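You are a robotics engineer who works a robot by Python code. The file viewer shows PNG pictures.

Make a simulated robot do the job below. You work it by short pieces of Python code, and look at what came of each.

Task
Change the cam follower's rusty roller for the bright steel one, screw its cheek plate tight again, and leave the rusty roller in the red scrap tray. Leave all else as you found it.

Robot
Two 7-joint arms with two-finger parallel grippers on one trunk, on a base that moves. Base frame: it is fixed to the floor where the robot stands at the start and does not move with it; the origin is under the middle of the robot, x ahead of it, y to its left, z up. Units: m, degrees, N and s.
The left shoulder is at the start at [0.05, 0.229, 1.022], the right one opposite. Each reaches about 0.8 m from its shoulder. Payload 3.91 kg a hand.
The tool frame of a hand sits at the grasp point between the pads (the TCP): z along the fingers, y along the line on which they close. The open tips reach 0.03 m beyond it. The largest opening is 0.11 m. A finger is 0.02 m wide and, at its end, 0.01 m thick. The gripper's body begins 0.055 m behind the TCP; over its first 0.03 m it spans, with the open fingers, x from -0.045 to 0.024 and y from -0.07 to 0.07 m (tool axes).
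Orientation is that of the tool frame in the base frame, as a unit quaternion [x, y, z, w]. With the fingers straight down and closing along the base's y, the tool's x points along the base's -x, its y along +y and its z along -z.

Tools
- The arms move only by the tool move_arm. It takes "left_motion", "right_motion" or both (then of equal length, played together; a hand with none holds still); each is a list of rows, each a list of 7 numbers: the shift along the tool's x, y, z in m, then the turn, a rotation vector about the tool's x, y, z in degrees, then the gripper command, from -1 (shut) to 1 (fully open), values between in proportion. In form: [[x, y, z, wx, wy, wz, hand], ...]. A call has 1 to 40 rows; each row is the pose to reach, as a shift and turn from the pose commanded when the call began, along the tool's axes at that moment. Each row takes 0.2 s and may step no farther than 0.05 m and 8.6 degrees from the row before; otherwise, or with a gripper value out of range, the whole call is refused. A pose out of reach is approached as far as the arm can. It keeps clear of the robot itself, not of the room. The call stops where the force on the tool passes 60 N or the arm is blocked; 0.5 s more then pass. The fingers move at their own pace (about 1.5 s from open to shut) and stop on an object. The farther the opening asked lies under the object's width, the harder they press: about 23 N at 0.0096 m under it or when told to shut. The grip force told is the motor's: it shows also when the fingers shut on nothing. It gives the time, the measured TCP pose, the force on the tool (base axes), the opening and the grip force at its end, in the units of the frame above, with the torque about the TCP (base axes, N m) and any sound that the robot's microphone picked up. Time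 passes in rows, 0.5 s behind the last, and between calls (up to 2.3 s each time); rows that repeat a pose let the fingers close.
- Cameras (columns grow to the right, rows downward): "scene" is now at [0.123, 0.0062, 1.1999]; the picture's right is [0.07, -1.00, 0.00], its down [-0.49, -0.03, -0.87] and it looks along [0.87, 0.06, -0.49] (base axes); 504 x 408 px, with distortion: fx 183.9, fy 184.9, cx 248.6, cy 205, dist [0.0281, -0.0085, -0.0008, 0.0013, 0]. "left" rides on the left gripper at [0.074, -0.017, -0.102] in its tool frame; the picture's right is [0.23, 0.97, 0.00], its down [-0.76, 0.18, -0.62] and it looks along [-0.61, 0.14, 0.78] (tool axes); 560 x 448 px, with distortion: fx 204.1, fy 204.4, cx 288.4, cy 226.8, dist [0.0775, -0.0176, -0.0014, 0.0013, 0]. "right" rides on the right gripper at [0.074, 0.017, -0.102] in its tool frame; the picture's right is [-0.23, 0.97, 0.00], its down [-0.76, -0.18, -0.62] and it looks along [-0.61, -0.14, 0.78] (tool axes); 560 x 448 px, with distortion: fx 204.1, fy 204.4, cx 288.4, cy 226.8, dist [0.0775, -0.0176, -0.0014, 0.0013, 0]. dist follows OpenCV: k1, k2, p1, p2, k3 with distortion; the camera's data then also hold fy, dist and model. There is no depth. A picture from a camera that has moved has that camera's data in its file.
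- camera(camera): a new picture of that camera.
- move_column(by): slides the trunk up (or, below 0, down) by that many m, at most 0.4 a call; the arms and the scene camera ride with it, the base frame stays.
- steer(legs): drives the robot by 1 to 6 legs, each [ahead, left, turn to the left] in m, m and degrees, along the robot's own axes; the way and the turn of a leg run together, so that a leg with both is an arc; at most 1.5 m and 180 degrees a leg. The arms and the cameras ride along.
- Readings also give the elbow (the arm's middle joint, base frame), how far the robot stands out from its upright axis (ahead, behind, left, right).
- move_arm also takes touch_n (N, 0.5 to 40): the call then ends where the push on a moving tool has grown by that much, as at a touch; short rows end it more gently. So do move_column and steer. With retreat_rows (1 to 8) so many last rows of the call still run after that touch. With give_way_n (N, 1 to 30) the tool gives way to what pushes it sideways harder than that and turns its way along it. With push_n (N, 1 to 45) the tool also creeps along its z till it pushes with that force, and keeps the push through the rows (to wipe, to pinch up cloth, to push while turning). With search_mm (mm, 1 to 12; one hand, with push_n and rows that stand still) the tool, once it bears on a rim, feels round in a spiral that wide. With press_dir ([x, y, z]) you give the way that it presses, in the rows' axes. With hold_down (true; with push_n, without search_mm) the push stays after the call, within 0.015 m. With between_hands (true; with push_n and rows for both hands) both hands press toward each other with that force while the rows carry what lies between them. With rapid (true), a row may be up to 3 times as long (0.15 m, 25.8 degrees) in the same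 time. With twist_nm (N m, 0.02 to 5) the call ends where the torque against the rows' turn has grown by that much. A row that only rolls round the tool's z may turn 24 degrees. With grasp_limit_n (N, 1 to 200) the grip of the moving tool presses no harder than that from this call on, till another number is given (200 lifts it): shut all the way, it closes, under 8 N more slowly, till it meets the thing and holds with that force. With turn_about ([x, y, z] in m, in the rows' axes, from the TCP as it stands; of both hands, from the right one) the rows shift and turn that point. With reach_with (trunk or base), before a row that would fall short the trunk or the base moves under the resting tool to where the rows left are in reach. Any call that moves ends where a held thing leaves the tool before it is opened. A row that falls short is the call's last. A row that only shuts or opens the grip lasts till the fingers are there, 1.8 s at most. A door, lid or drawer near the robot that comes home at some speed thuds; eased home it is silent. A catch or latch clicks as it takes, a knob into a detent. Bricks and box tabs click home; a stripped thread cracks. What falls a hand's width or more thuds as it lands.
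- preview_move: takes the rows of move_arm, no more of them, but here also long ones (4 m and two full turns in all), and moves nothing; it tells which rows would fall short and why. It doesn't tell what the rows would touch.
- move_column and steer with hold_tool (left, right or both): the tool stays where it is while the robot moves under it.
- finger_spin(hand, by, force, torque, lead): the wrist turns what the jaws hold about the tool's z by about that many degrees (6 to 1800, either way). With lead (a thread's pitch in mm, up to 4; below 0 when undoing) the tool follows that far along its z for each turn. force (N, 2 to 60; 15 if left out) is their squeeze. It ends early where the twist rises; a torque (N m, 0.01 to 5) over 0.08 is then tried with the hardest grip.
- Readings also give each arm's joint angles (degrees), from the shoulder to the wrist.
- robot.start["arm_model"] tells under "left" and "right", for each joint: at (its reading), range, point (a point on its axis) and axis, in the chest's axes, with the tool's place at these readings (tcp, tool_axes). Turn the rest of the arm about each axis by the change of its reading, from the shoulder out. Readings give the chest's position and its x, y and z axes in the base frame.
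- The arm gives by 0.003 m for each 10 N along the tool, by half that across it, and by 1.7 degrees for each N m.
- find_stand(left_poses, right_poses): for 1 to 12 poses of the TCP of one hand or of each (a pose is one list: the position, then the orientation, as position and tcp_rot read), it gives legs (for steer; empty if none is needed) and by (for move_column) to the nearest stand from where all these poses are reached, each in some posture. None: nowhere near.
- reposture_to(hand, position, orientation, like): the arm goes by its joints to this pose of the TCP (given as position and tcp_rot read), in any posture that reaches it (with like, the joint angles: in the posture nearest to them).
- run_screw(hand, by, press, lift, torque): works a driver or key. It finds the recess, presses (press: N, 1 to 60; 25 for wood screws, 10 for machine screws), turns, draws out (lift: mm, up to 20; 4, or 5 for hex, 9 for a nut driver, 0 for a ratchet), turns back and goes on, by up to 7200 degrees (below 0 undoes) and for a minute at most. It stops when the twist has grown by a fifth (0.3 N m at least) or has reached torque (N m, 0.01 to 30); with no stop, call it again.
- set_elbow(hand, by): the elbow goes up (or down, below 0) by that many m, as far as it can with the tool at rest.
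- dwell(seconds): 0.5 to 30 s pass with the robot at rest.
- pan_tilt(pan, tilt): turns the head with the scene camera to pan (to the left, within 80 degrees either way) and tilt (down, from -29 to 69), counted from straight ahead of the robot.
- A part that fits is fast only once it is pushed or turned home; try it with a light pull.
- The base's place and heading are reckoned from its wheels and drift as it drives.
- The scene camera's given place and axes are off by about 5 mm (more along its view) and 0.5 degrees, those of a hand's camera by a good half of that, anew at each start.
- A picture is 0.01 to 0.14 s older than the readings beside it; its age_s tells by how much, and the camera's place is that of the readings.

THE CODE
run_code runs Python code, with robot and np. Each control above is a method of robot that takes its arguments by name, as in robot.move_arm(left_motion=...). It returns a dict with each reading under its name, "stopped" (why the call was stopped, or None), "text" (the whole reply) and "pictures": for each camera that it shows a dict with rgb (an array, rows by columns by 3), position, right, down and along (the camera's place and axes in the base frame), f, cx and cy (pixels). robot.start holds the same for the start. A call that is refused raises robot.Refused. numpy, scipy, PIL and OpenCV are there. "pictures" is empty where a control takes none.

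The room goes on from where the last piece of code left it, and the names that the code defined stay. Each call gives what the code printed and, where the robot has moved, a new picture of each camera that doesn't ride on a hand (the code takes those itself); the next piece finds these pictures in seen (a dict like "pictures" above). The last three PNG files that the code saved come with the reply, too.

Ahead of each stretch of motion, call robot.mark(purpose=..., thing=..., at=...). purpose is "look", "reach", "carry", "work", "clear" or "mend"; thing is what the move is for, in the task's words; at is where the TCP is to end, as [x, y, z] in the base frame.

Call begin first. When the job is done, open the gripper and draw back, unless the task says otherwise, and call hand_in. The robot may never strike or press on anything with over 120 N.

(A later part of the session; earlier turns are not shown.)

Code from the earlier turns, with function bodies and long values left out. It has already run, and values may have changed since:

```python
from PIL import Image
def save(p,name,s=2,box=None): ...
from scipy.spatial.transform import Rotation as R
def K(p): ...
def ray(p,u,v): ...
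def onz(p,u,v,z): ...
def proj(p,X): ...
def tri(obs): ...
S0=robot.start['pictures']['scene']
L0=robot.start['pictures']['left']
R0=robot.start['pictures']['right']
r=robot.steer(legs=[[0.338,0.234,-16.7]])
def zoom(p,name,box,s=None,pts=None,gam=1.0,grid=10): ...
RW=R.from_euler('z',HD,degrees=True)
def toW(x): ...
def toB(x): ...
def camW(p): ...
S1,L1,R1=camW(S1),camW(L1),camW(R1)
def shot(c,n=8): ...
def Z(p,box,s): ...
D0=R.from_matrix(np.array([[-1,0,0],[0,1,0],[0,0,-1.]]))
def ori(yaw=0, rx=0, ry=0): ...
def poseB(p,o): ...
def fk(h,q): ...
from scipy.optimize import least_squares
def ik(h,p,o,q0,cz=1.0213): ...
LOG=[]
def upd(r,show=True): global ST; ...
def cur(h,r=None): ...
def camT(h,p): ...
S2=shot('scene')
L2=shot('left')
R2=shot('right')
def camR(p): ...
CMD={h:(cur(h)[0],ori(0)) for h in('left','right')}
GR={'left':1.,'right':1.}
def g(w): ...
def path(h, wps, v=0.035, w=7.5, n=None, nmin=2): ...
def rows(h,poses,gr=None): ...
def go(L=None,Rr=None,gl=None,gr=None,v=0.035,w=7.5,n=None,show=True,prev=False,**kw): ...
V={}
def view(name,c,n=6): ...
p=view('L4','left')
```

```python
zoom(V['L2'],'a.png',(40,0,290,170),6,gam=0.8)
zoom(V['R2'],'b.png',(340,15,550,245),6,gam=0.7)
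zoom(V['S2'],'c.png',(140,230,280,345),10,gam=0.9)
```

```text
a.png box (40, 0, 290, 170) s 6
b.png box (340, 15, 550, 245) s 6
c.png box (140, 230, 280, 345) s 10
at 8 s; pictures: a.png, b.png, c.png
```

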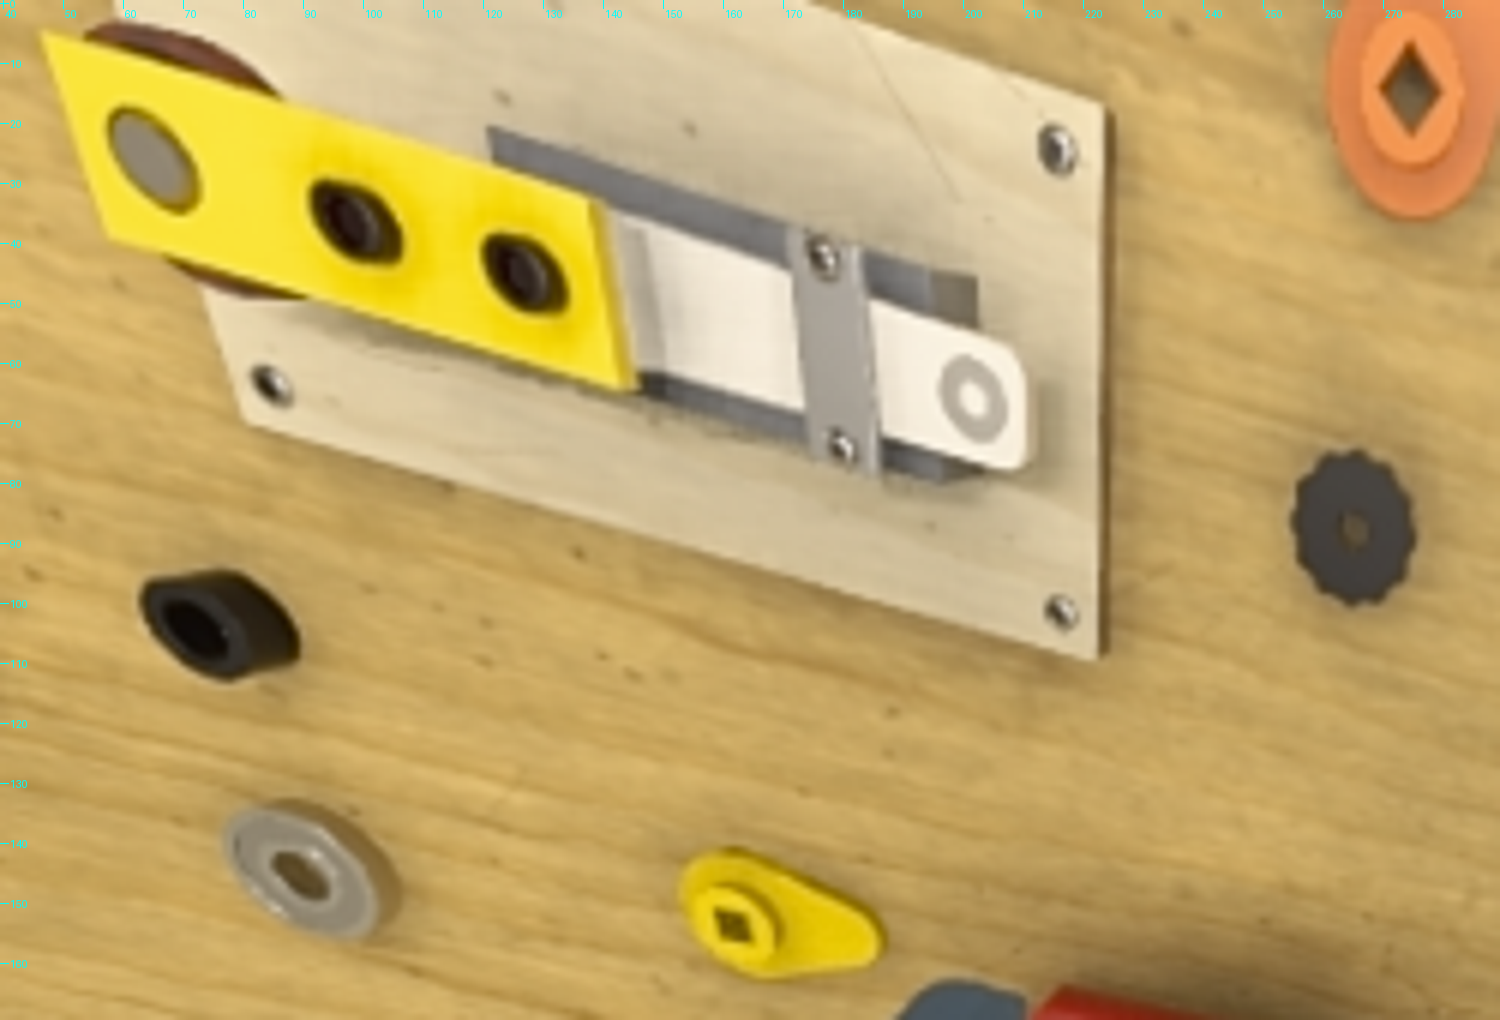

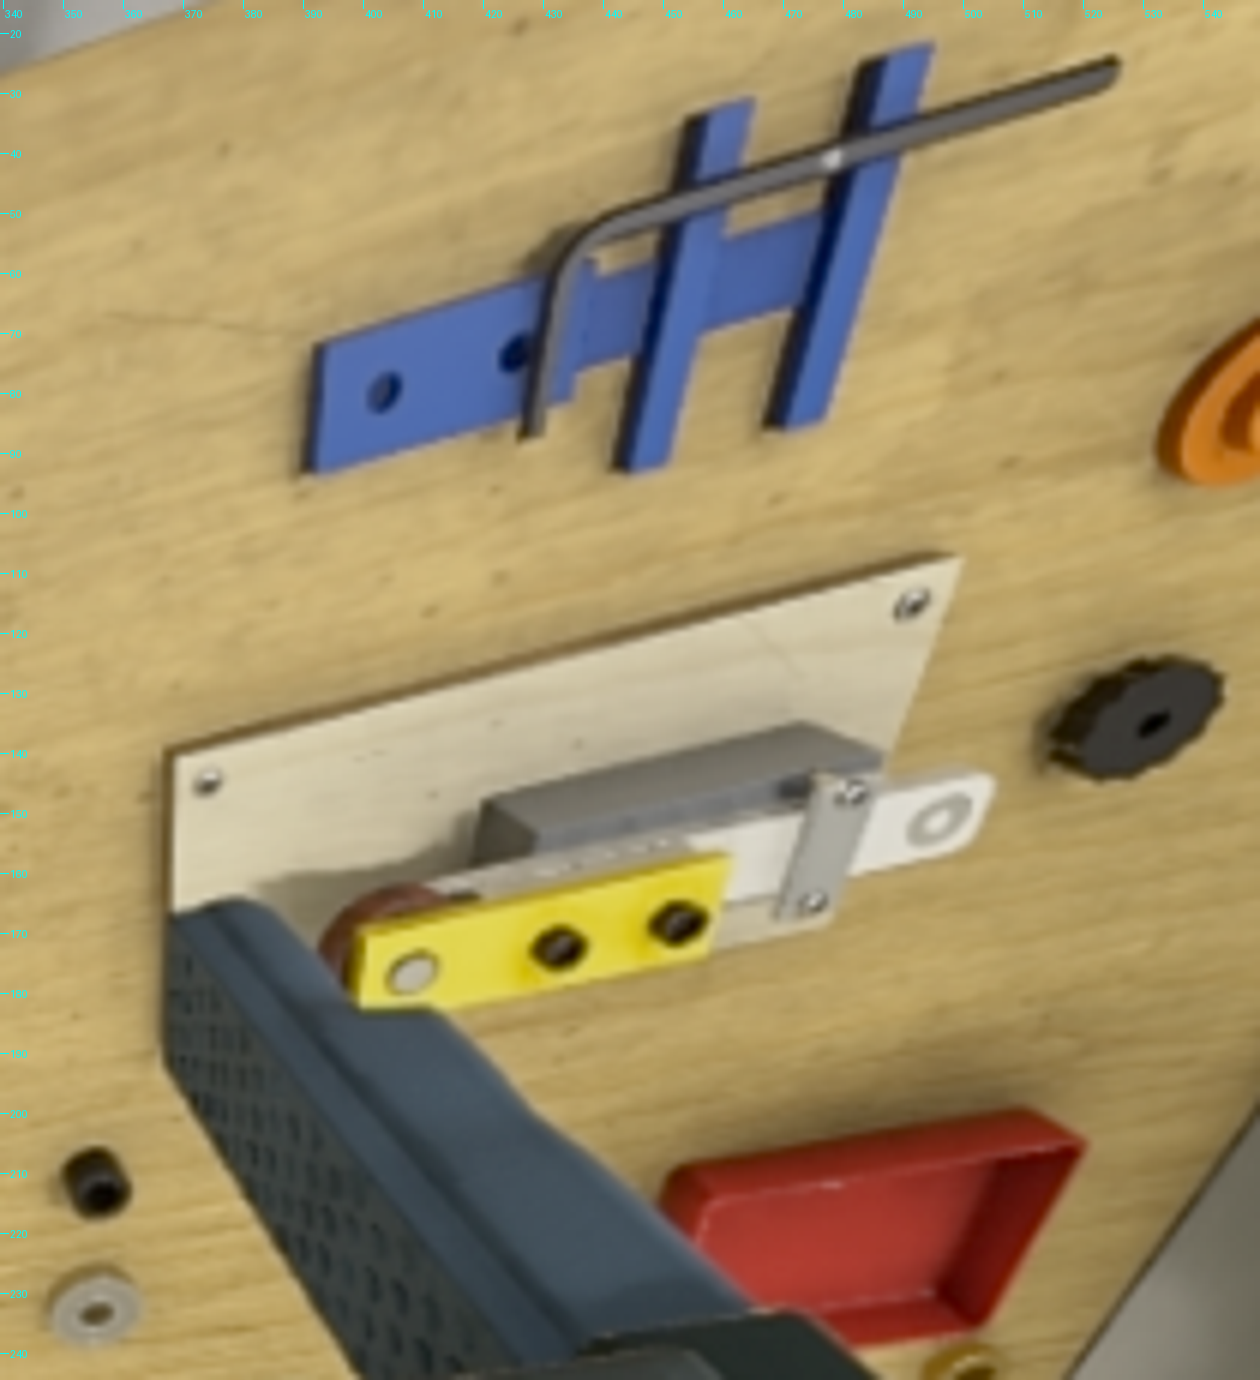

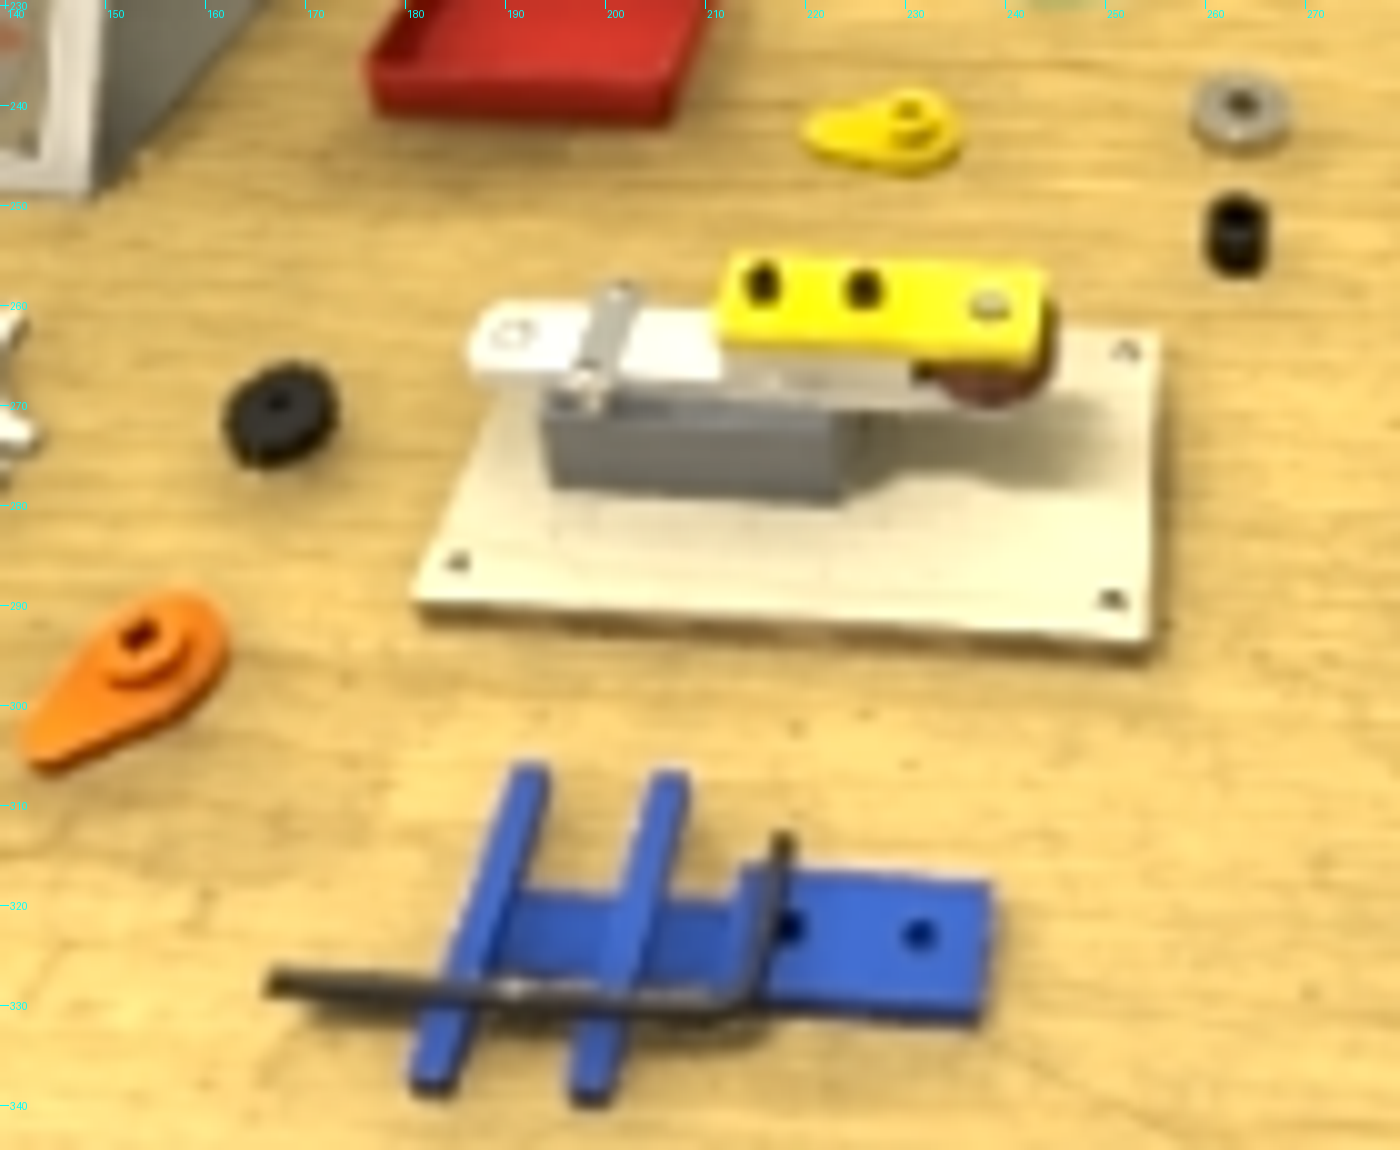

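```python
OBS=[];FO=[]
def ob(vn,box,s,**k):
    for n,(x,y) in k.items(): OBS.append((vn,n,box[0]+x/s-.5,box[1]+y/s-.5))
ob('L3',(170,90),7,nl=(879,561),nr=(364,997),fl=(1120,815),cnl=(887,497),cnr=(317,994),cfl=(1169,817),org=(1103,183),h2=(159,678),dot=(311,341),klong=(502,108),kshort=(321,644),A=(738,1078),pl_nl=(733,991),pl_fl=(819,1060),sn=(853,853),sf=(944,937),bnr=(70,677),bfr=(178,757),r1fr=(576,507),r2fr=(468,611),r1nr=(286,219),r2nr=(181,355))
ob('L4',(235,145),10,dot=(460,610),klong=(574,107),kshort=(668,980),h2=(474,1119),r1nr=(350,470),r2nr=(299,722))
ob('L4',(370,70),6,org=(274,101),knob=(809,244),nl=(133,669),fl=(598,764),cnl=(109,604),cfl=(688,728),pivot=(492,893),sn=(296,1023),sf=(471,1055),ycam=(708,1213),pl_nl=(213,1241),pl_fl=(371,1269))
ob('L2',(40,0),6,org=(1410,89),knob=(1353,528),nl=(1057,150),fl=(1061,611),fr=(272,386),cnl=(1105,106),cfl=(1098,660),pivot=(973,399),sn=(823,257),sf=(841,446),ycam=(733,926),roller=(301,875),pin=(154,160),A=(520,270),B=(347,218),pl_nr=(41,31),pl_fr=(108,237),pl_nl=(588,198),pl_fl=(622,390),blk=(189,627))
ob('R2',(340,15),6,knob=(1154,723),nl=(911,604),nr=(208,782),cnl=(963,557),cnr=(175,757),pivot=(939,821),sn=(850,792),sf=(813,902),roller=(96,1313),pin=(414,971),A=(685,925),B=(563,951),pl_nr=(365,935),pl_fr=(360,1008),pl_nl=(731,856),h2=(384,392),dot=(833,158),klong=(1119,68),kshort=(531,437),bnr=(325,345),bfr=(316,475),r1fr=(783,432),r2fr=(630,474),r1nr=(886,54),r2nr=(708,112),blk=(100,1194))
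ob('S2',(140,230),10,knob=(279,403),org=(141,635),nl=(458,563),nr=(1113,600),fr=(1127,351),pivot=(513,334),roller=(1242,103),ycam=(909,110),pin=(990,304),h2=(920,935),h1=(788,928),dot=(513,988))
FO+= [('left',1,-1,.1099,210.4,166.2),('left',-1,-1,.1099,210.6,191.4),('left',1,1,.1099,363.7,199.5),('left',-1,1,.1099,352.6,218.9),('left',1,-1,.03,269.0,178.8),('left',1,1,.03,312.3,188.3),('left',-1,1,.03,305.2,210.2),
('right',1,1,.1102,367.3,167.0),('right',-1,1,.1102,366.9,192.2),('right',1,-1,.1102,212,201),('right',-1,-1,.1102,222.3,219.9)]
NOM={'left':(np.array([.074,-.017,-.103]),R.from_matrix(np.array([[.228,.9737,0],[-.7617,.1783,-.6229],[-.6065,.142,.7823]]).T)),
     'right':(np.array([.0735,.017,-.1015]),R.from_matrix(np.array([[-.2278,.9737,-.002],[-.7617,-.1797,-.6225],[-.6065,-.140,.7827]]).T))}
def pc(p,Y):
    Y=np.atleast_2d(Y);x=Y[:,0]/Y[:,2];y=Y[:,1]/Y[:,2];k1,k2,p1,p2,k3=p['dist'];r2=x*x+y*y;q=1+k1*r2+k2*r2*r2
    return np.c_[p['f']*(x*q+2*p1*x*y+p2*(r2+2*x*x))+p['cx'],p['fy']*(y*q+p1*(r2+2*y*y)+2*p2*x*y)+p['cy']]
PT={};MNT={};EXTRA=[]
def ba(verbose=True):
    vs=sorted({o[0] for o in OBS});ns=sorted({n for n in {o[1] for o in OBS} if sum(o[1]==n for o in OBS)>1})
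    X0=np.array([PT[n] if n in PT else tri([(V[o[0]],o[2],o[3]) for o in OBS if o[1]==n])[0] for n in ns])
    byv={v:([ns.index(o[1]) for o in OBS if o[0]==v and o[1] in ns],np.array([o[2:] for o in OBS if o[0]==v and o[1] in ns])) for v in vs}
    giv={}
    for h in NOM:
        pp=[p for p in V.values() if p['cam']==h]
        giv[h]=(np.mean([p['tcp'][1].inv().apply(p['position']-p['tcp'][0]) for p in pp]+[NOM[h][0]]*2,0),R.concatenate([p['tcp'][1].inv()*camR(p) for p in pp]+[NOM[h][1]]*2).mean())
    globals()['GIV']=giv
    base={v:(tool_est(V[v]) if V[v]['cam']!='scene' else (V[v]['position'],camR(V[v]))) for v in vs}
    def un(x):
        m={h:(giv[h][0]+x[6*i:6*i+3]*1e-3,R.from_rotvec(x[6*i+3:6*i+6],degrees=True)*giv[h][1]) for i,h in enumerate(NOM)}
        T={v:(base[v][0]+x[14+6*i:17+6*i]*1e-3,R.from_rotvec(x[17+6*i:20+6*i],degrees=True)*base[v][1]) for i,v in enumerate(vs)}
        return m,T,X0+x[14+6*len(vs):].reshape(-1,3)*1e-3
    def f(x,rep=False):
        m,T,X=un(x);res=[x[:12]/np.tile([3,3,3,.3,.3,.3],2),x[12:14]/[.7,.5]]
        for i,v in enumerate(vs):
            c=V[v]['cam'];res.append(x[14+6*i:20+6*i]/([5,5,5,.5,.5,.5] if c=='scene' else [.45,.45,.45,.07,.07,.07]))
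            Y=T[v][1].inv().apply(X[byv[v][0]]-T[v][0])
            if c!='scene': Y=m[c][1].inv().apply(Y-m[c][0])
            e=pc(V[v],Y)-byv[v][1];res.append(e.ravel()/.35)
            if rep: print(v,'rms',np.sqrt((e**2).mean()).round(2),'d',x[14+6*i:20+6*i].round(2),[(ns[j],ee.round(1)) for j,ee in zip(byv[v][0],e) if np.abs(ee).max()>.8])
        for h,sx,sy,w,u,vv in FO:
            e=pc(L2,m[h][1].inv().apply(np.array([sx*(.01+x[12]*1e-3),sy*w/2,.03+x[13]*1e-3])-m[h][0]))[0]-[u,vv];res.append(e/.5)
            if rep and np.abs(e).max()>.6: print('finger',h,sx,sy,w,e.round(1))
        for fn in EXTRA: res.append(np.atleast_1d(fn(dict(zip(ns,X)))))
        return np.concatenate(res)
    s=least_squares(f,np.zeros(14+6*len(vs)+3*len(ns)),loss='soft_l1',f_scale=2.,diff_step=None)
    m,T,X=un(s.x);MNT.update(m);PT.update(dict(zip(ns,X)))
    for v in vs: V[v]['fit']=T[v]
    sd=np.sqrt(np.diag(np.linalg.inv(s.jac.T@s.jac)))
    if verbose:
        f(s.x,True);print('mount',s.x[:14].round(2),sd[:14].round(2))
        for n,x_,d in zip(ns,X,sd[14+6*len(vs):].reshape(-1,3)):
            if verbose is True or n in verbose: print(n,x_,d.round(1))
def tool_est(p):
    gp,go_=GIV[p['cam']];o=camR(p)*go_.inv();a,b=p['tcp']
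    om=R.concatenate([o,b]).mean()
    return (p['position']-om.apply(gp)+a)/2,om
def cal(p,tool=False):
    if isinstance(p,str): p=V[p]
    q=dict(p);c=p['cam']
    if c=='scene': a,o=p.get('fit',V['S2']['fit'])
    else:
        a,o=(np.zeros(3),R.identity()) if tool else p.get('fit') or tool_est(p)
        a,o=a+o.apply(MNT[c][0]),o*MNT[c][1]
    q['position']=a;q['right'],q['down'],q['along']=o.as_matrix().T;return q
ba()
```

```text
L2 rms 0.17 d [-0.56 -0.82  0.05 -0.03  0.05 -0.04] []
L3 rms 0.23 d [ 0.04  0.16  0.01  0.02 -0.02  0.  ] []
L4 rms 0.22 d [ 0.81  0.66 -0.19 -0.03  0.02  0.06] []
R2 rms 0.41 d [-0.12 -0.08  0.09 -0.    0.01  0.02] [('pl_fr', array([-0.1,  2.8]))]
S2 rms 0.11 d [-7.66 -1.05  5.39  0.03 -0.    0.03] []
finger left 1 -1 0.03 [1.2 0.8]
finger left 1 1 0.03 [-0.8  0.2]
finger left -1 1 0.03 [-1.  -0.2]
finger right 1 -1 0.1102 [-0.2 -0.8]
mount [-0.74  0.4   0.94  0.22  0.18 -0.02  0.24 -0.37  1.26 -0.06  0.06 -0.25
 -0.59 -0.01] [0.42 0.42 0.65 0.12 0.14 0.12 0.48 0.49 0.66 0.15 0.17 0.12 0.13 0.49]
A [0.4402 0.0236 0.887 ] [0.5 0.5 0.9]
B [ 0.4403 -0.0009  0.8868] [0.5 0.5 0.9]
bfr [ 0.3424 -0.0409  0.8255] [0.6 0.6 1.1]
blk [ 0.528  -0.0922  0.8326] [0.9 0.8 1.2]
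bnr [ 0.3193 -0.0412  0.8248] [0.5 0.6 1.1]
cfl [0.4847 0.1001 0.8284] [0.8 0.6 1.2]
cnl [0.3956 0.1001 0.8276] [0.5 0.5 1.1]
cnr [ 0.3962 -0.07    0.8274] [0.7 0.7 1.2]
dot [0.3135 0.0471 0.8309] [0.5 0.5 1. ]
fl [0.4769 0.0924 0.8288] [0.8 0.6 1.2]
fr [ 0.4777 -0.0617  0.8292] [0.8 1.  1.5]
h2 [ 0.3306 -0.0281  0.8248] [0.5 0.6 1. ]
klong [0.3131 0.0951 0.8294] [0.5 0.5 1.1]
knob [0.446  0.1549 0.8309] [0.6 0.5 1.1]
kshort [0.3465 0.0024 0.8277] [0.5 0.6 1. ]
nl [0.4034 0.092  0.8287] [0.5 0.5 1. ]
nr [ 0.4038 -0.062   0.8287] [0.7 0.7 1.1]
org [0.3804 0.1553 0.8308] [0.5 0.4 1.2]
pin [ 0.4406 -0.0305  0.8822] [0.6 0.5 0.9]
pivot [0.4404 0.0863 0.8647] [0.5 0.5 0.9]
pl_fl [0.4526 0.0327 0.8806] [0.6 0.6 1. ]
pl_fr [ 0.4522 -0.0411  0.8822] [0.7 0.6 1. ]
pl_nl [0.4287 0.0328 0.8808] [0.5 0.5 0.9]
pl_nr [ 0.4288 -0.042   0.8813] [0.6 0.6 0.9]
r1fr [0.3606 0.0563 0.8245] [0.5 0.6 1.1]
r1nr [0.3007 0.0561 0.8243] [0.5 0.5 1. ]
r2fr [0.3604 0.0265 0.8249] [0.5 0.6 1.1]
r2nr [0.3008 0.026  0.8244] [0.5 0.6 1. ]
roller [ 0.5846 -0.0934  0.8264] [1.1 0.9 1.3]
sf [0.453  0.0634 0.868 ] [0.6 0.5 0.9]
sn [0.4273 0.0633 0.8679] [0.5 0.5 0.9]
ycam [0.5694 0.0104 0.8297] [1.1 0.9 1.3]
at 8 s; pictures: none, as the robot has not moved
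```

```python
OBS[:]=[o for o in OBS if o[:2]!=('R2','pl_fr')]
print(V['L4']['fit'][0],CMD['left'][0])
KEYG=np.array([0.3133,0.078,0.8525])
d=CMD['left'][0]-V['L4']['fit'][0]
go(L=[(KEYG+d,ori(-90))],gl=g(0.018),v=0.012)
def grip(h,val,n=1,**kw):
    r=upd(robot.move_arm(**{h+'_motion':[[0,0,0,0,0,0,val]]*n},**kw));GR[h]=val;return r
grip('left',-1)
p=view('L5','left');zoom(p,'a.png',(235,145,345,265),9,gam=0.5)
```

```text
[0.3142 0.078  0.8945] [0.314 0.078 0.895]
stopped: None clock 9.8
left [0.3138 0.0774 0.8528] ypr [-90.1  -0.    0.2] F [0.2 0.9 0.6] M [-0.006  0.019 -0.05 ] w 0.0182 0.0 q [100.5, 50.5, -96.3, 136.5, 96.2, -86.5, -4.7]
right [ 0.3462 -0.1871  1.0643] ypr [-0.1 -0.1 -0. ] F [-0.9  0.   0.2] M [ 0.032 -0.001  0.02 ] w 0.1102 0.0 q [108.7, 31.0, -65.6, 108.7, -61.4, 115.1, -92.2]
>> left joints allow a turn about the tool's z of: [160.0, -180.0]
stopped: None clock 10.5
left [0.3138 0.0775 0.8527] ypr [-90.1  -0.    0.2] F [0.7 0.7 0.1] M [-0.003  0.01  -0.01 ] w 0.0045 22.7 q [100.5, 50.5, -96.3, 136.5, 96.2, -86.5, -4.6]
right [ 0.3462 -0.1871  1.0644] ypr [-0.1 -0.1 -0. ] F [ 0.1 -0.7  0.3] M [ 0.026  0.018 -0.02 ] w 0.1102 0.0 q [108.7, 31.0, -65.6, 108.7, -61.4, 115.1, -92.2]
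>> left joints allow a turn about the tool's z of: [160.0, -180.0]
a.png box (235, 145, 345, 265) s 9
at 11 s; pictures: scene, a.png
```

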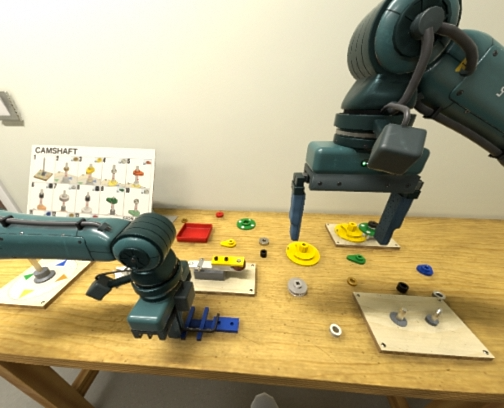

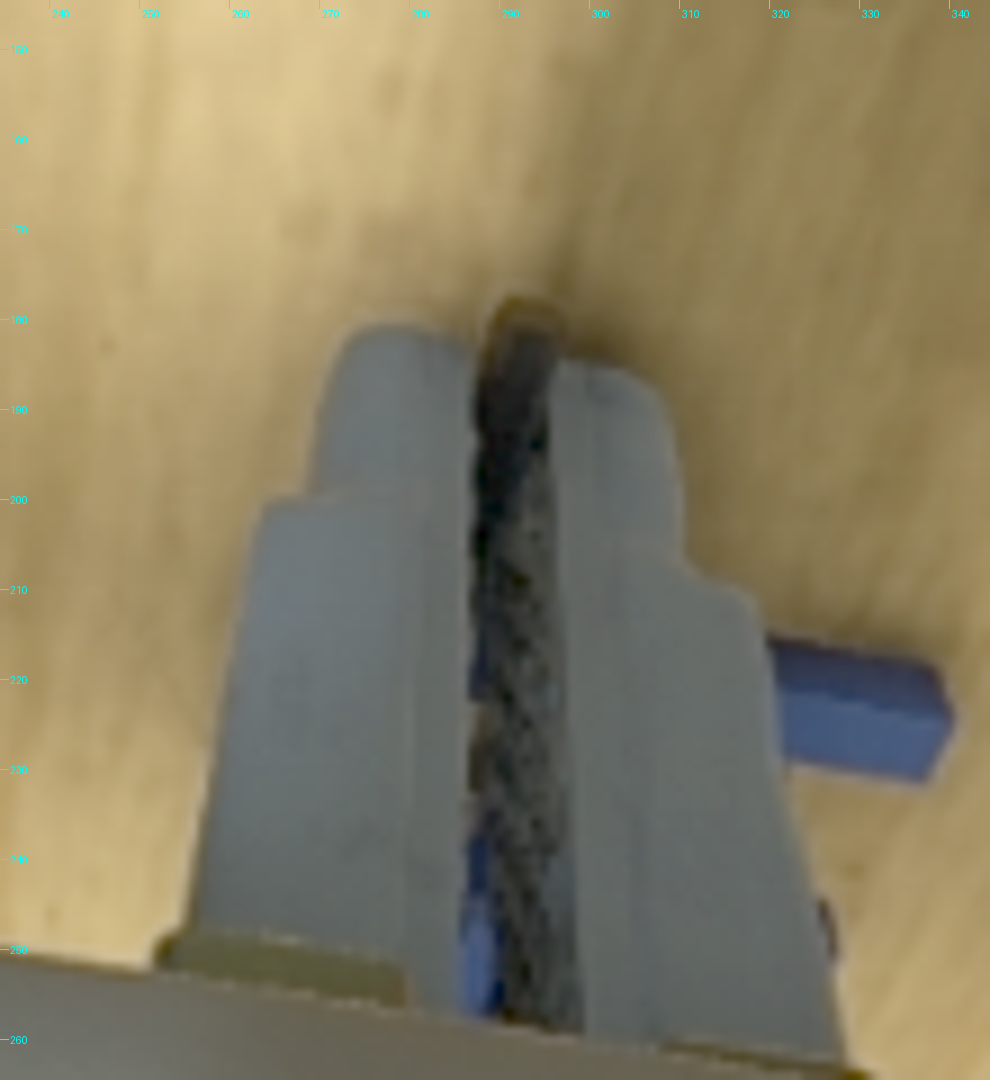

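```python
KEYCMD=CMD['left']
oLh=ori(-90,rx=-50);pLh=np.array([0.35,0.02,0.935]);oRh=ori(0,rx=40)
bend=pLh+oLh.apply([-0.0755,0,0.025]);pRpre=bend+oRh.apply([-0.005,0,-0.05])
robot.mark(purpose="carry",thing="hex key",at=list(toB(pLh)))
Lw=[(CMD['left'][0]+[0,0,0.04],ori(-90)),(pLh,oLh)];Rw=[(pRpre,oRh)]
go(L=Lw,Rr=Rw,gr=g(0.035),prev=True)
go(L=Lw,Rr=Rw,gr=g(0.035),v=0.025,w=6.5)
p=view('R6','right');save(p,'r.png')
p=view('L6','left');p=view('S6','scene')
kp=lambda a,o:[a+o.apply(x) for x in([0.017,0,0.025],[-0.031,0,0.022],[-0.0755,0,0.025],[-0.0755,0.033,0.025])]
zoom(cal('R6'),'a.png',(220,130,340,260),8,pts=kp(*tool_est(V['L6'])),gam=0.6)
zoom(cal('S6'),'b.png',(190,215,280,305),12,pts=kp(*tool_est(V['L6'])),gam=0.8)
```

```text
every row is in reach
stopped: stopped in row 11 (left hand): the held thing left the tool; the commanded pose is now the measured one clock 13.4
left [0.3507 0.0183 0.9369] ypr [-90.3 -50.    0.1] F [ 0.8 -0.4  0.3] M [-0.001 -0.032  0.   ] w 0.0 17.2 q [89.0, 66.4, -80.8, 130.5, 119.9, -52.2, -33.0]
right [ 0.3569 -0.0804  1.0153] ypr [-0.  39.8 -0. ] F [ 0.3 -0.6 -0.1] M [-0.025  0.013  0.04 ] w 0.035 0.1 q [93.1, 36.0, -65.1, 119.2, -71.8, 71.9, -93.0]
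>> left joints allow a turn about the tool's z of: [140.0, -240.0]
>> right joints allow a turn about the tool's z of: [340.0, -80.0]
>> heard: thud
>> stopped in row 11 (left hand): the held thing left the tool; the commanded pose is now the measured one
a.png box (220, 130, 340, 260) s 8
b.png box (190, 215, 280, 305) s 12
at 14 s; pictures: scene, r.png, a.png, b.png
```

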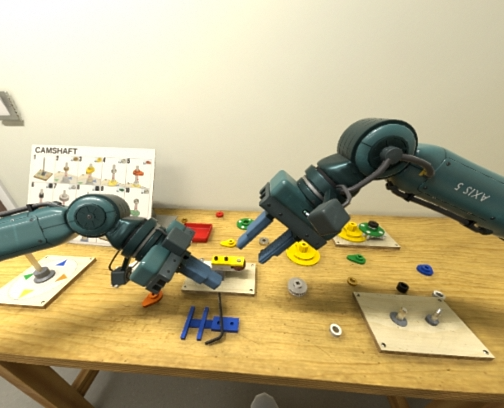

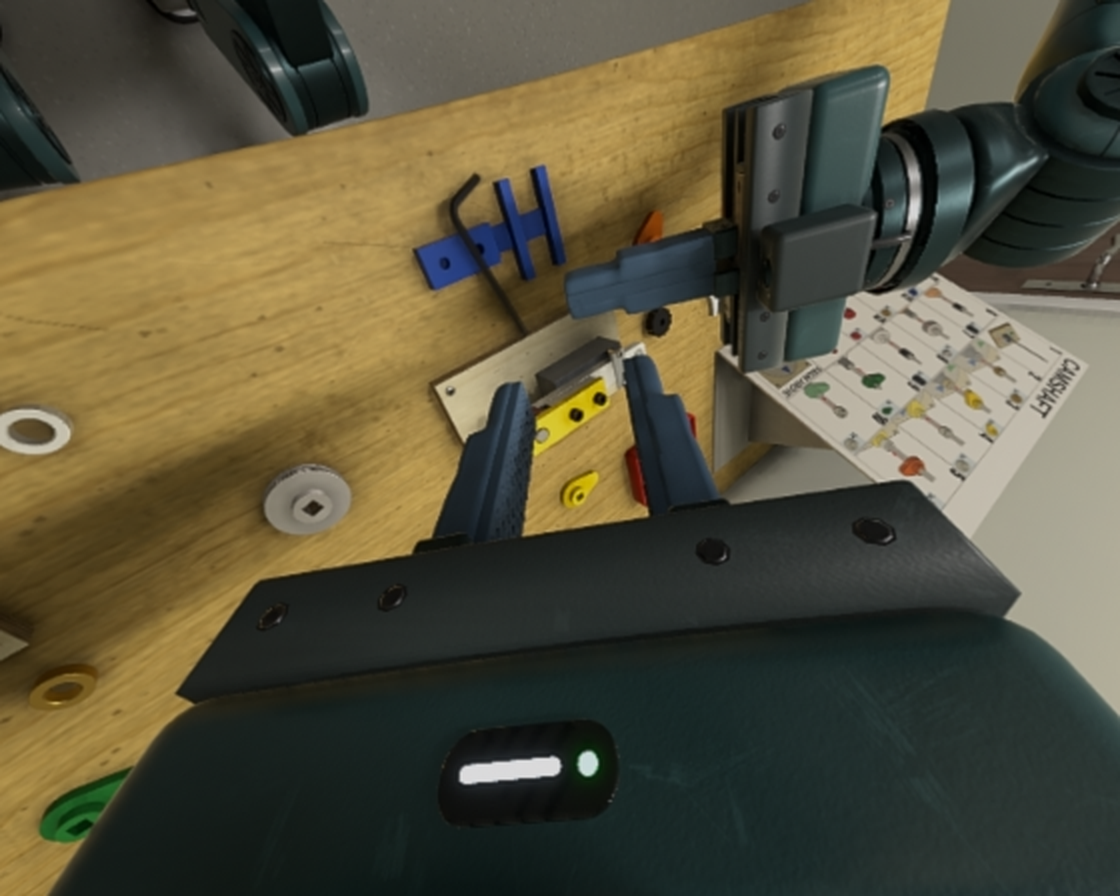

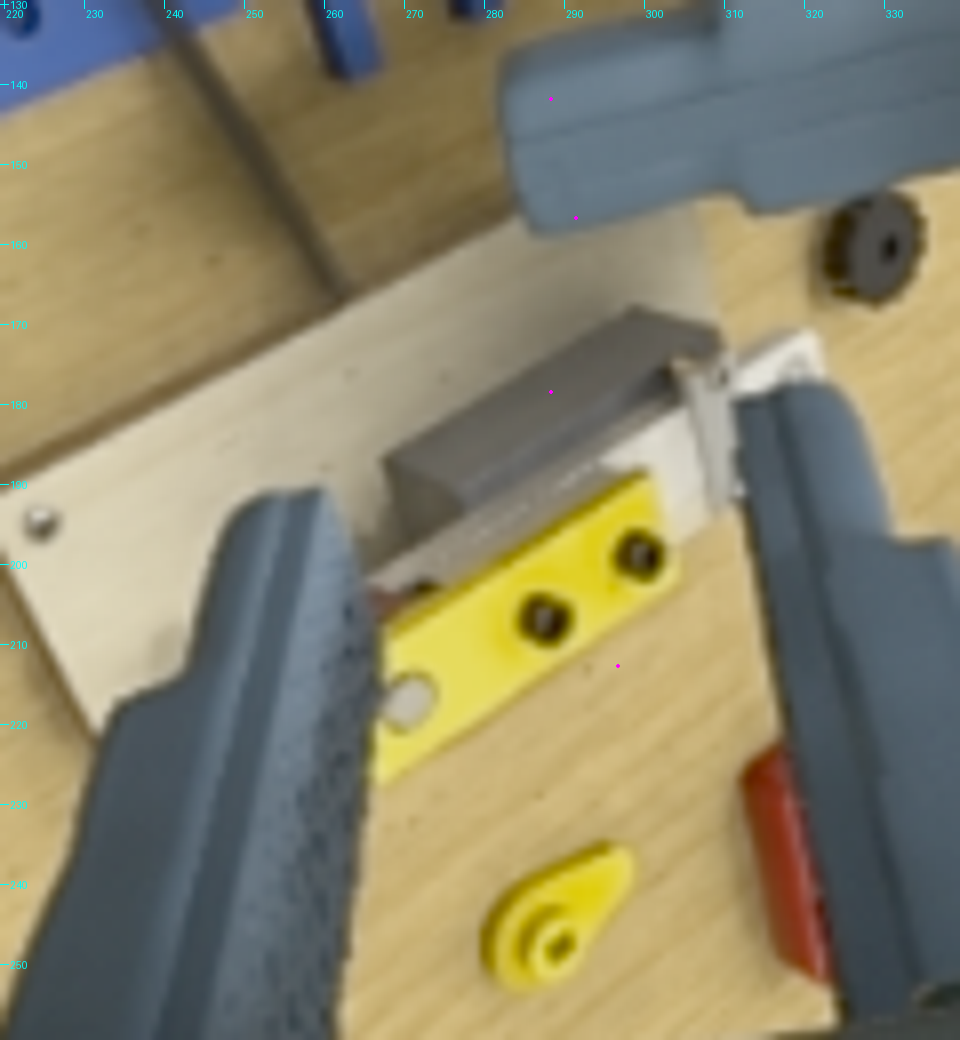

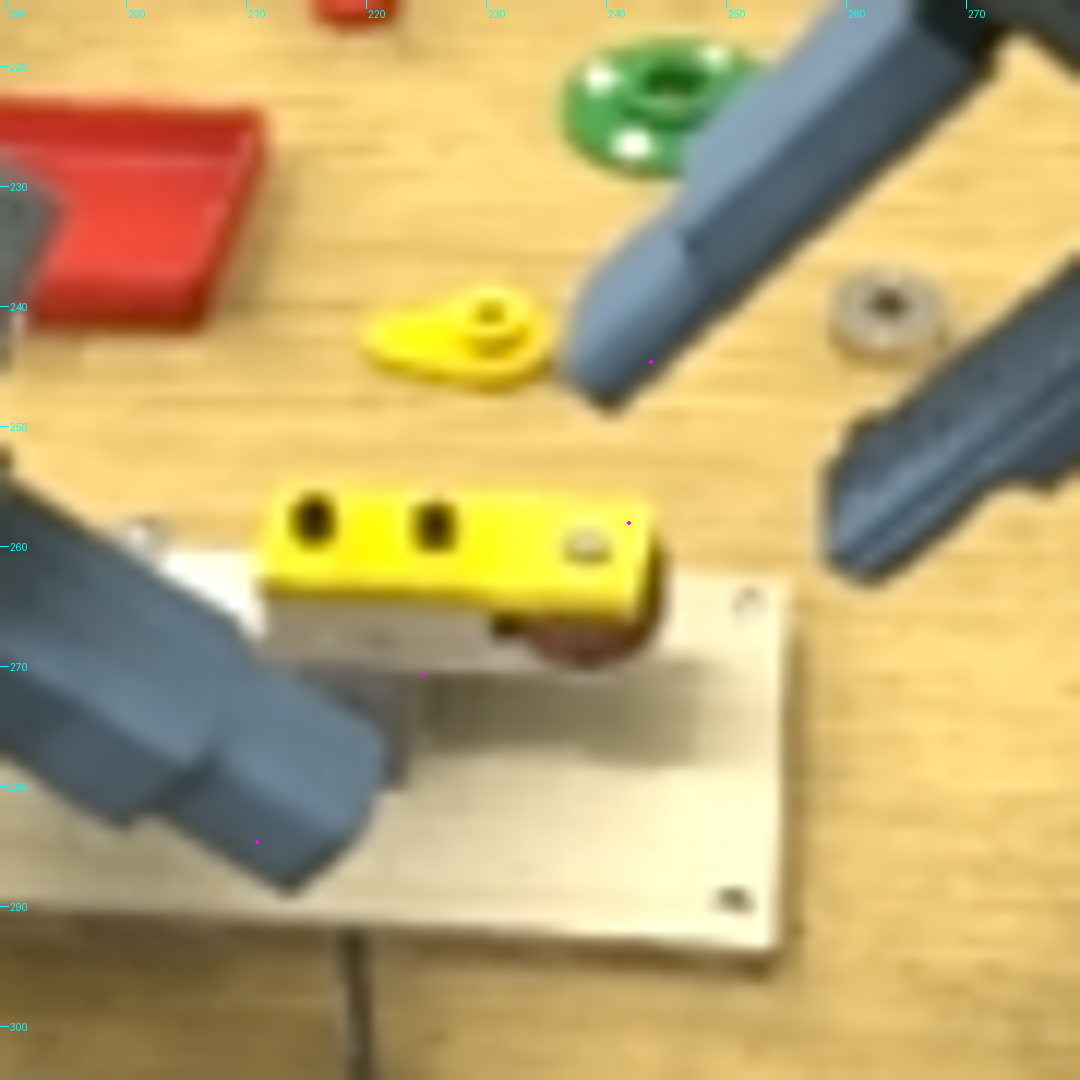

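```python
zoom(cal('R6'),'a.png',(195,70,300,185),10,pts=[PT[k] for k in('h2','bnr','bfr','r1nr','r1fr','r2nr','r2fr')],gam=0.6)
zoom(cal('S6'),'b.png',(170,280,260,355),12,pts=[PT[k] for k in('h2','bnr','bfr','r1nr','r1fr','r2nr','r2fr')],gam=0.8)
zoom(cal('L5'),'c.png',(255,160,345,265),11,pts=[PT[k] for k in('klong','kshort','dot','r1nr','r1fr')],gam=0.4)
save(V['L6'],'d.png')
save(V['L6'],'d.png');import os
for f in('a.png','b.png','c.png'): Image.open(f).copy().save(f)
```

```text
a.png box (195, 70, 300, 185) s 10
b.png box (170, 280, 260, 355) s 12
c.png box (255, 160, 345, 265) s 11
at 14 s; pictures: a.png, b.png, c.png
```

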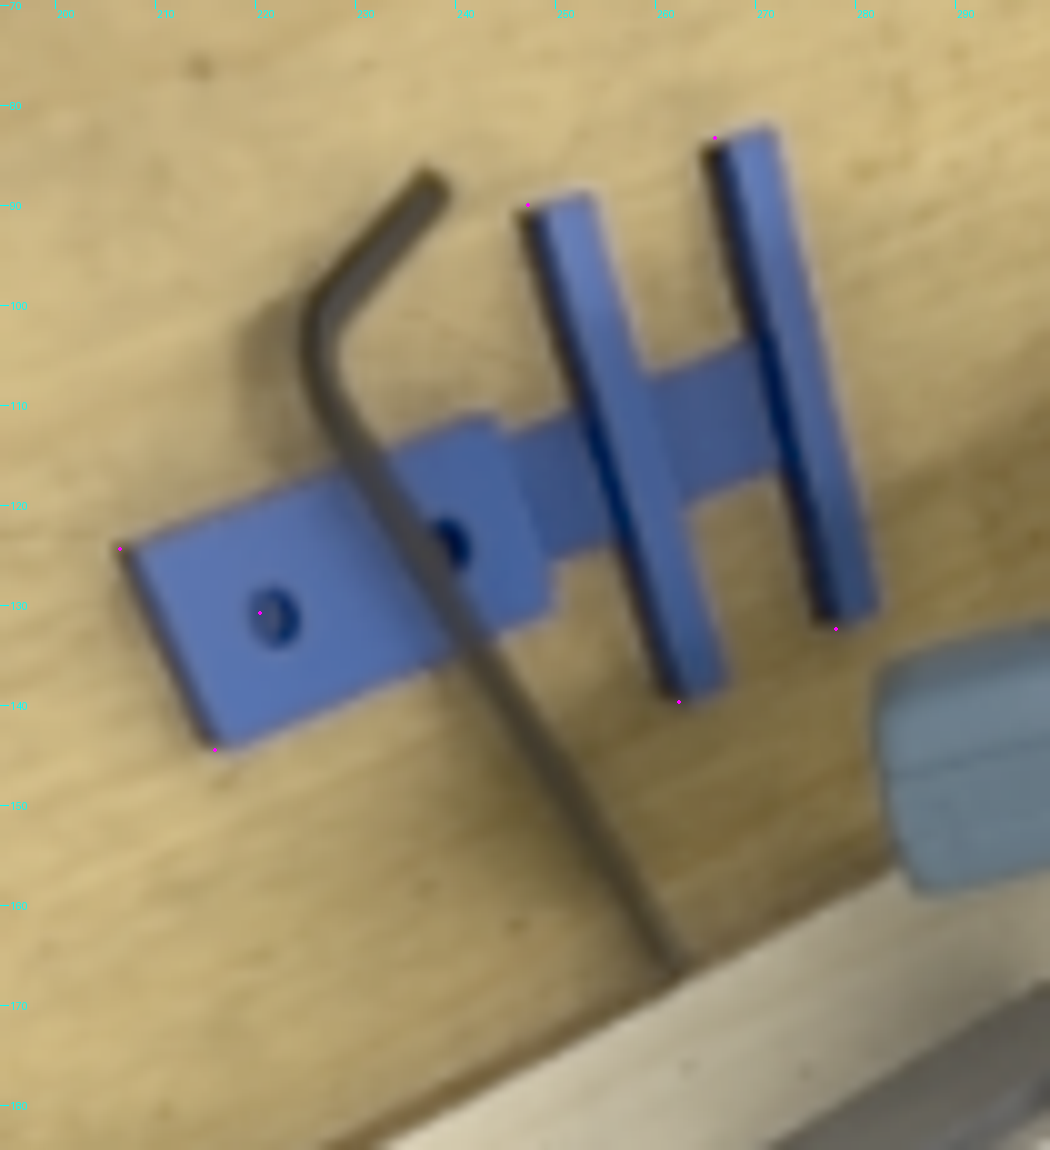

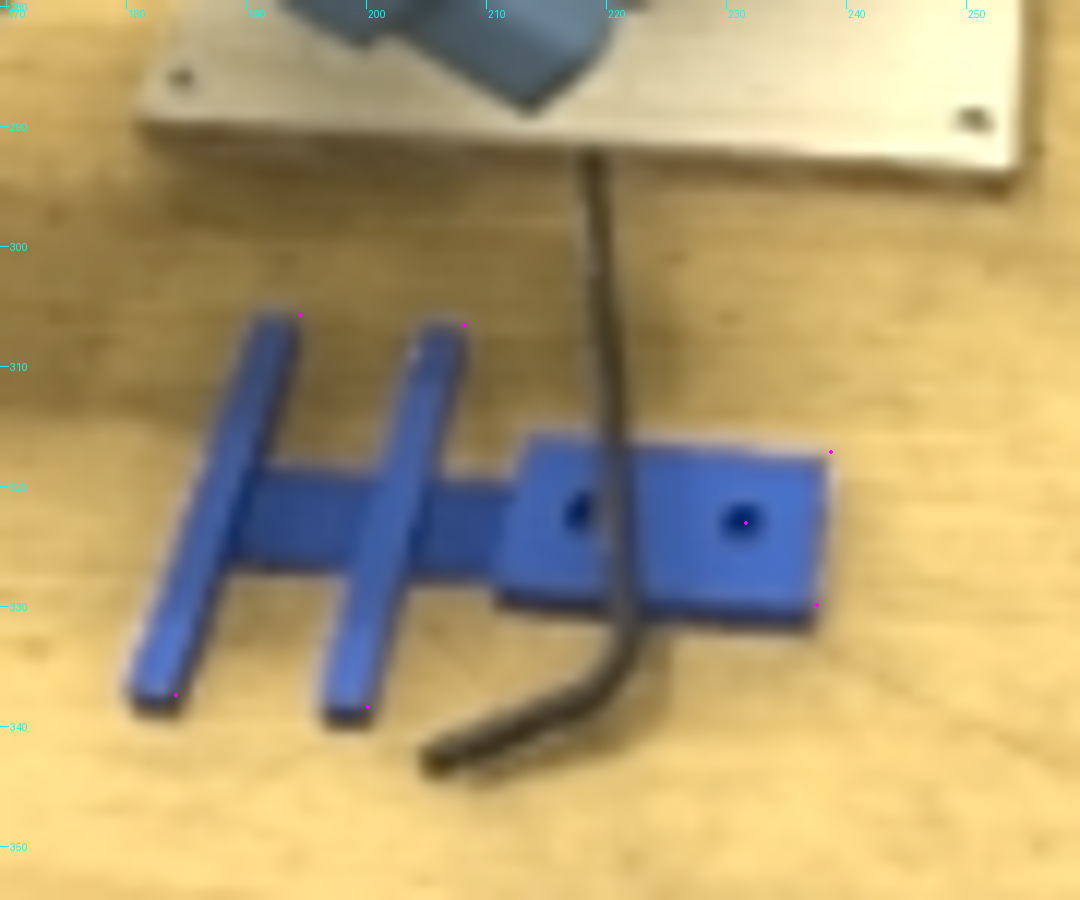

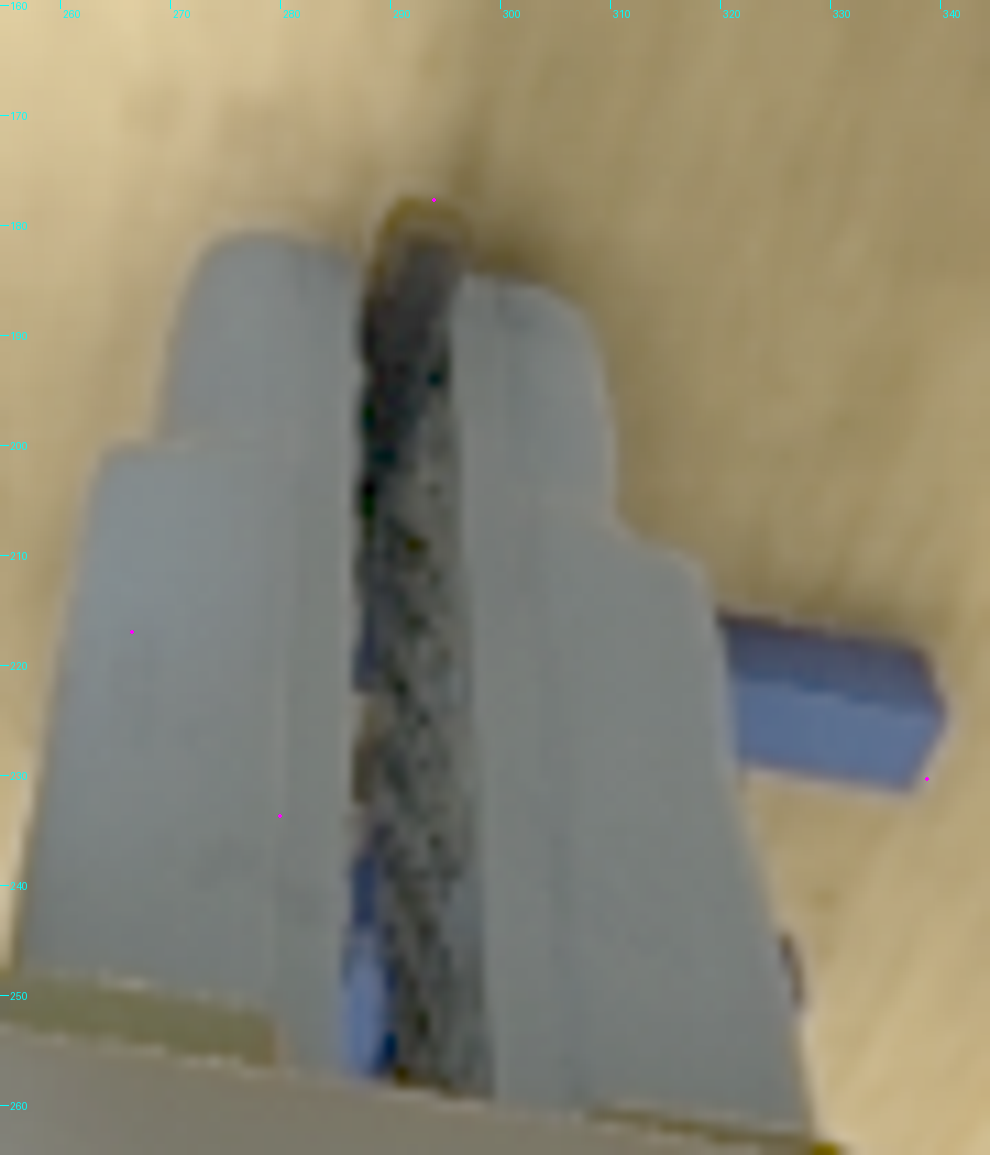

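View /workdir/runs/start0/d.png

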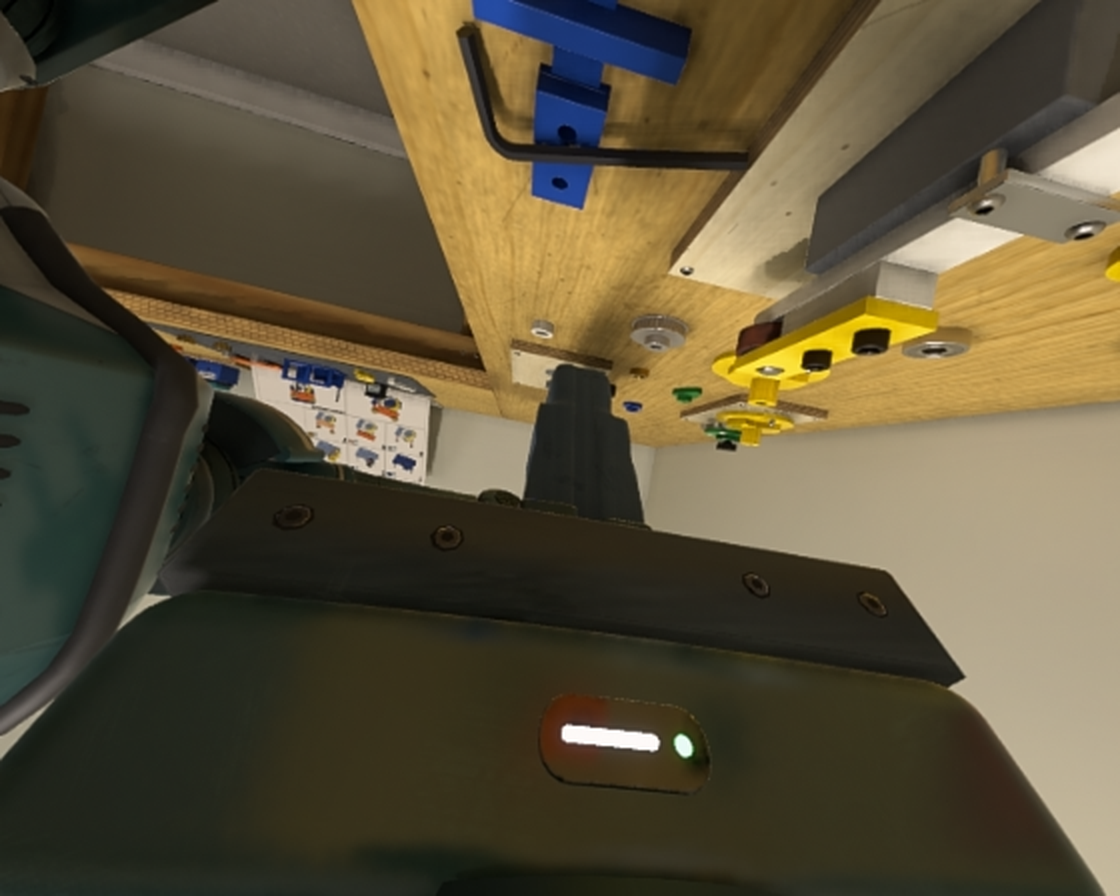

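```python
print(proj(cal('L5'),[PT['kshort']]))
zoom(cal('L6'),'a.png',(215,0,390,150),8,gam=0.6)
zoom(cal('L6'),'b.png',(340,70,560,215),7,gam=0.6,pts=[PT[k] for k in('A','B','pin','sn','sf','pl_nl','pl_fl','pl_nr','roller')])
```

```text
[[304.381  272.2619]]
a.png box (215, 0, 390, 150) s 8
b.png box (340, 70, 560, 215) s 7
at 14 s; pictures: a.png, b.png
```

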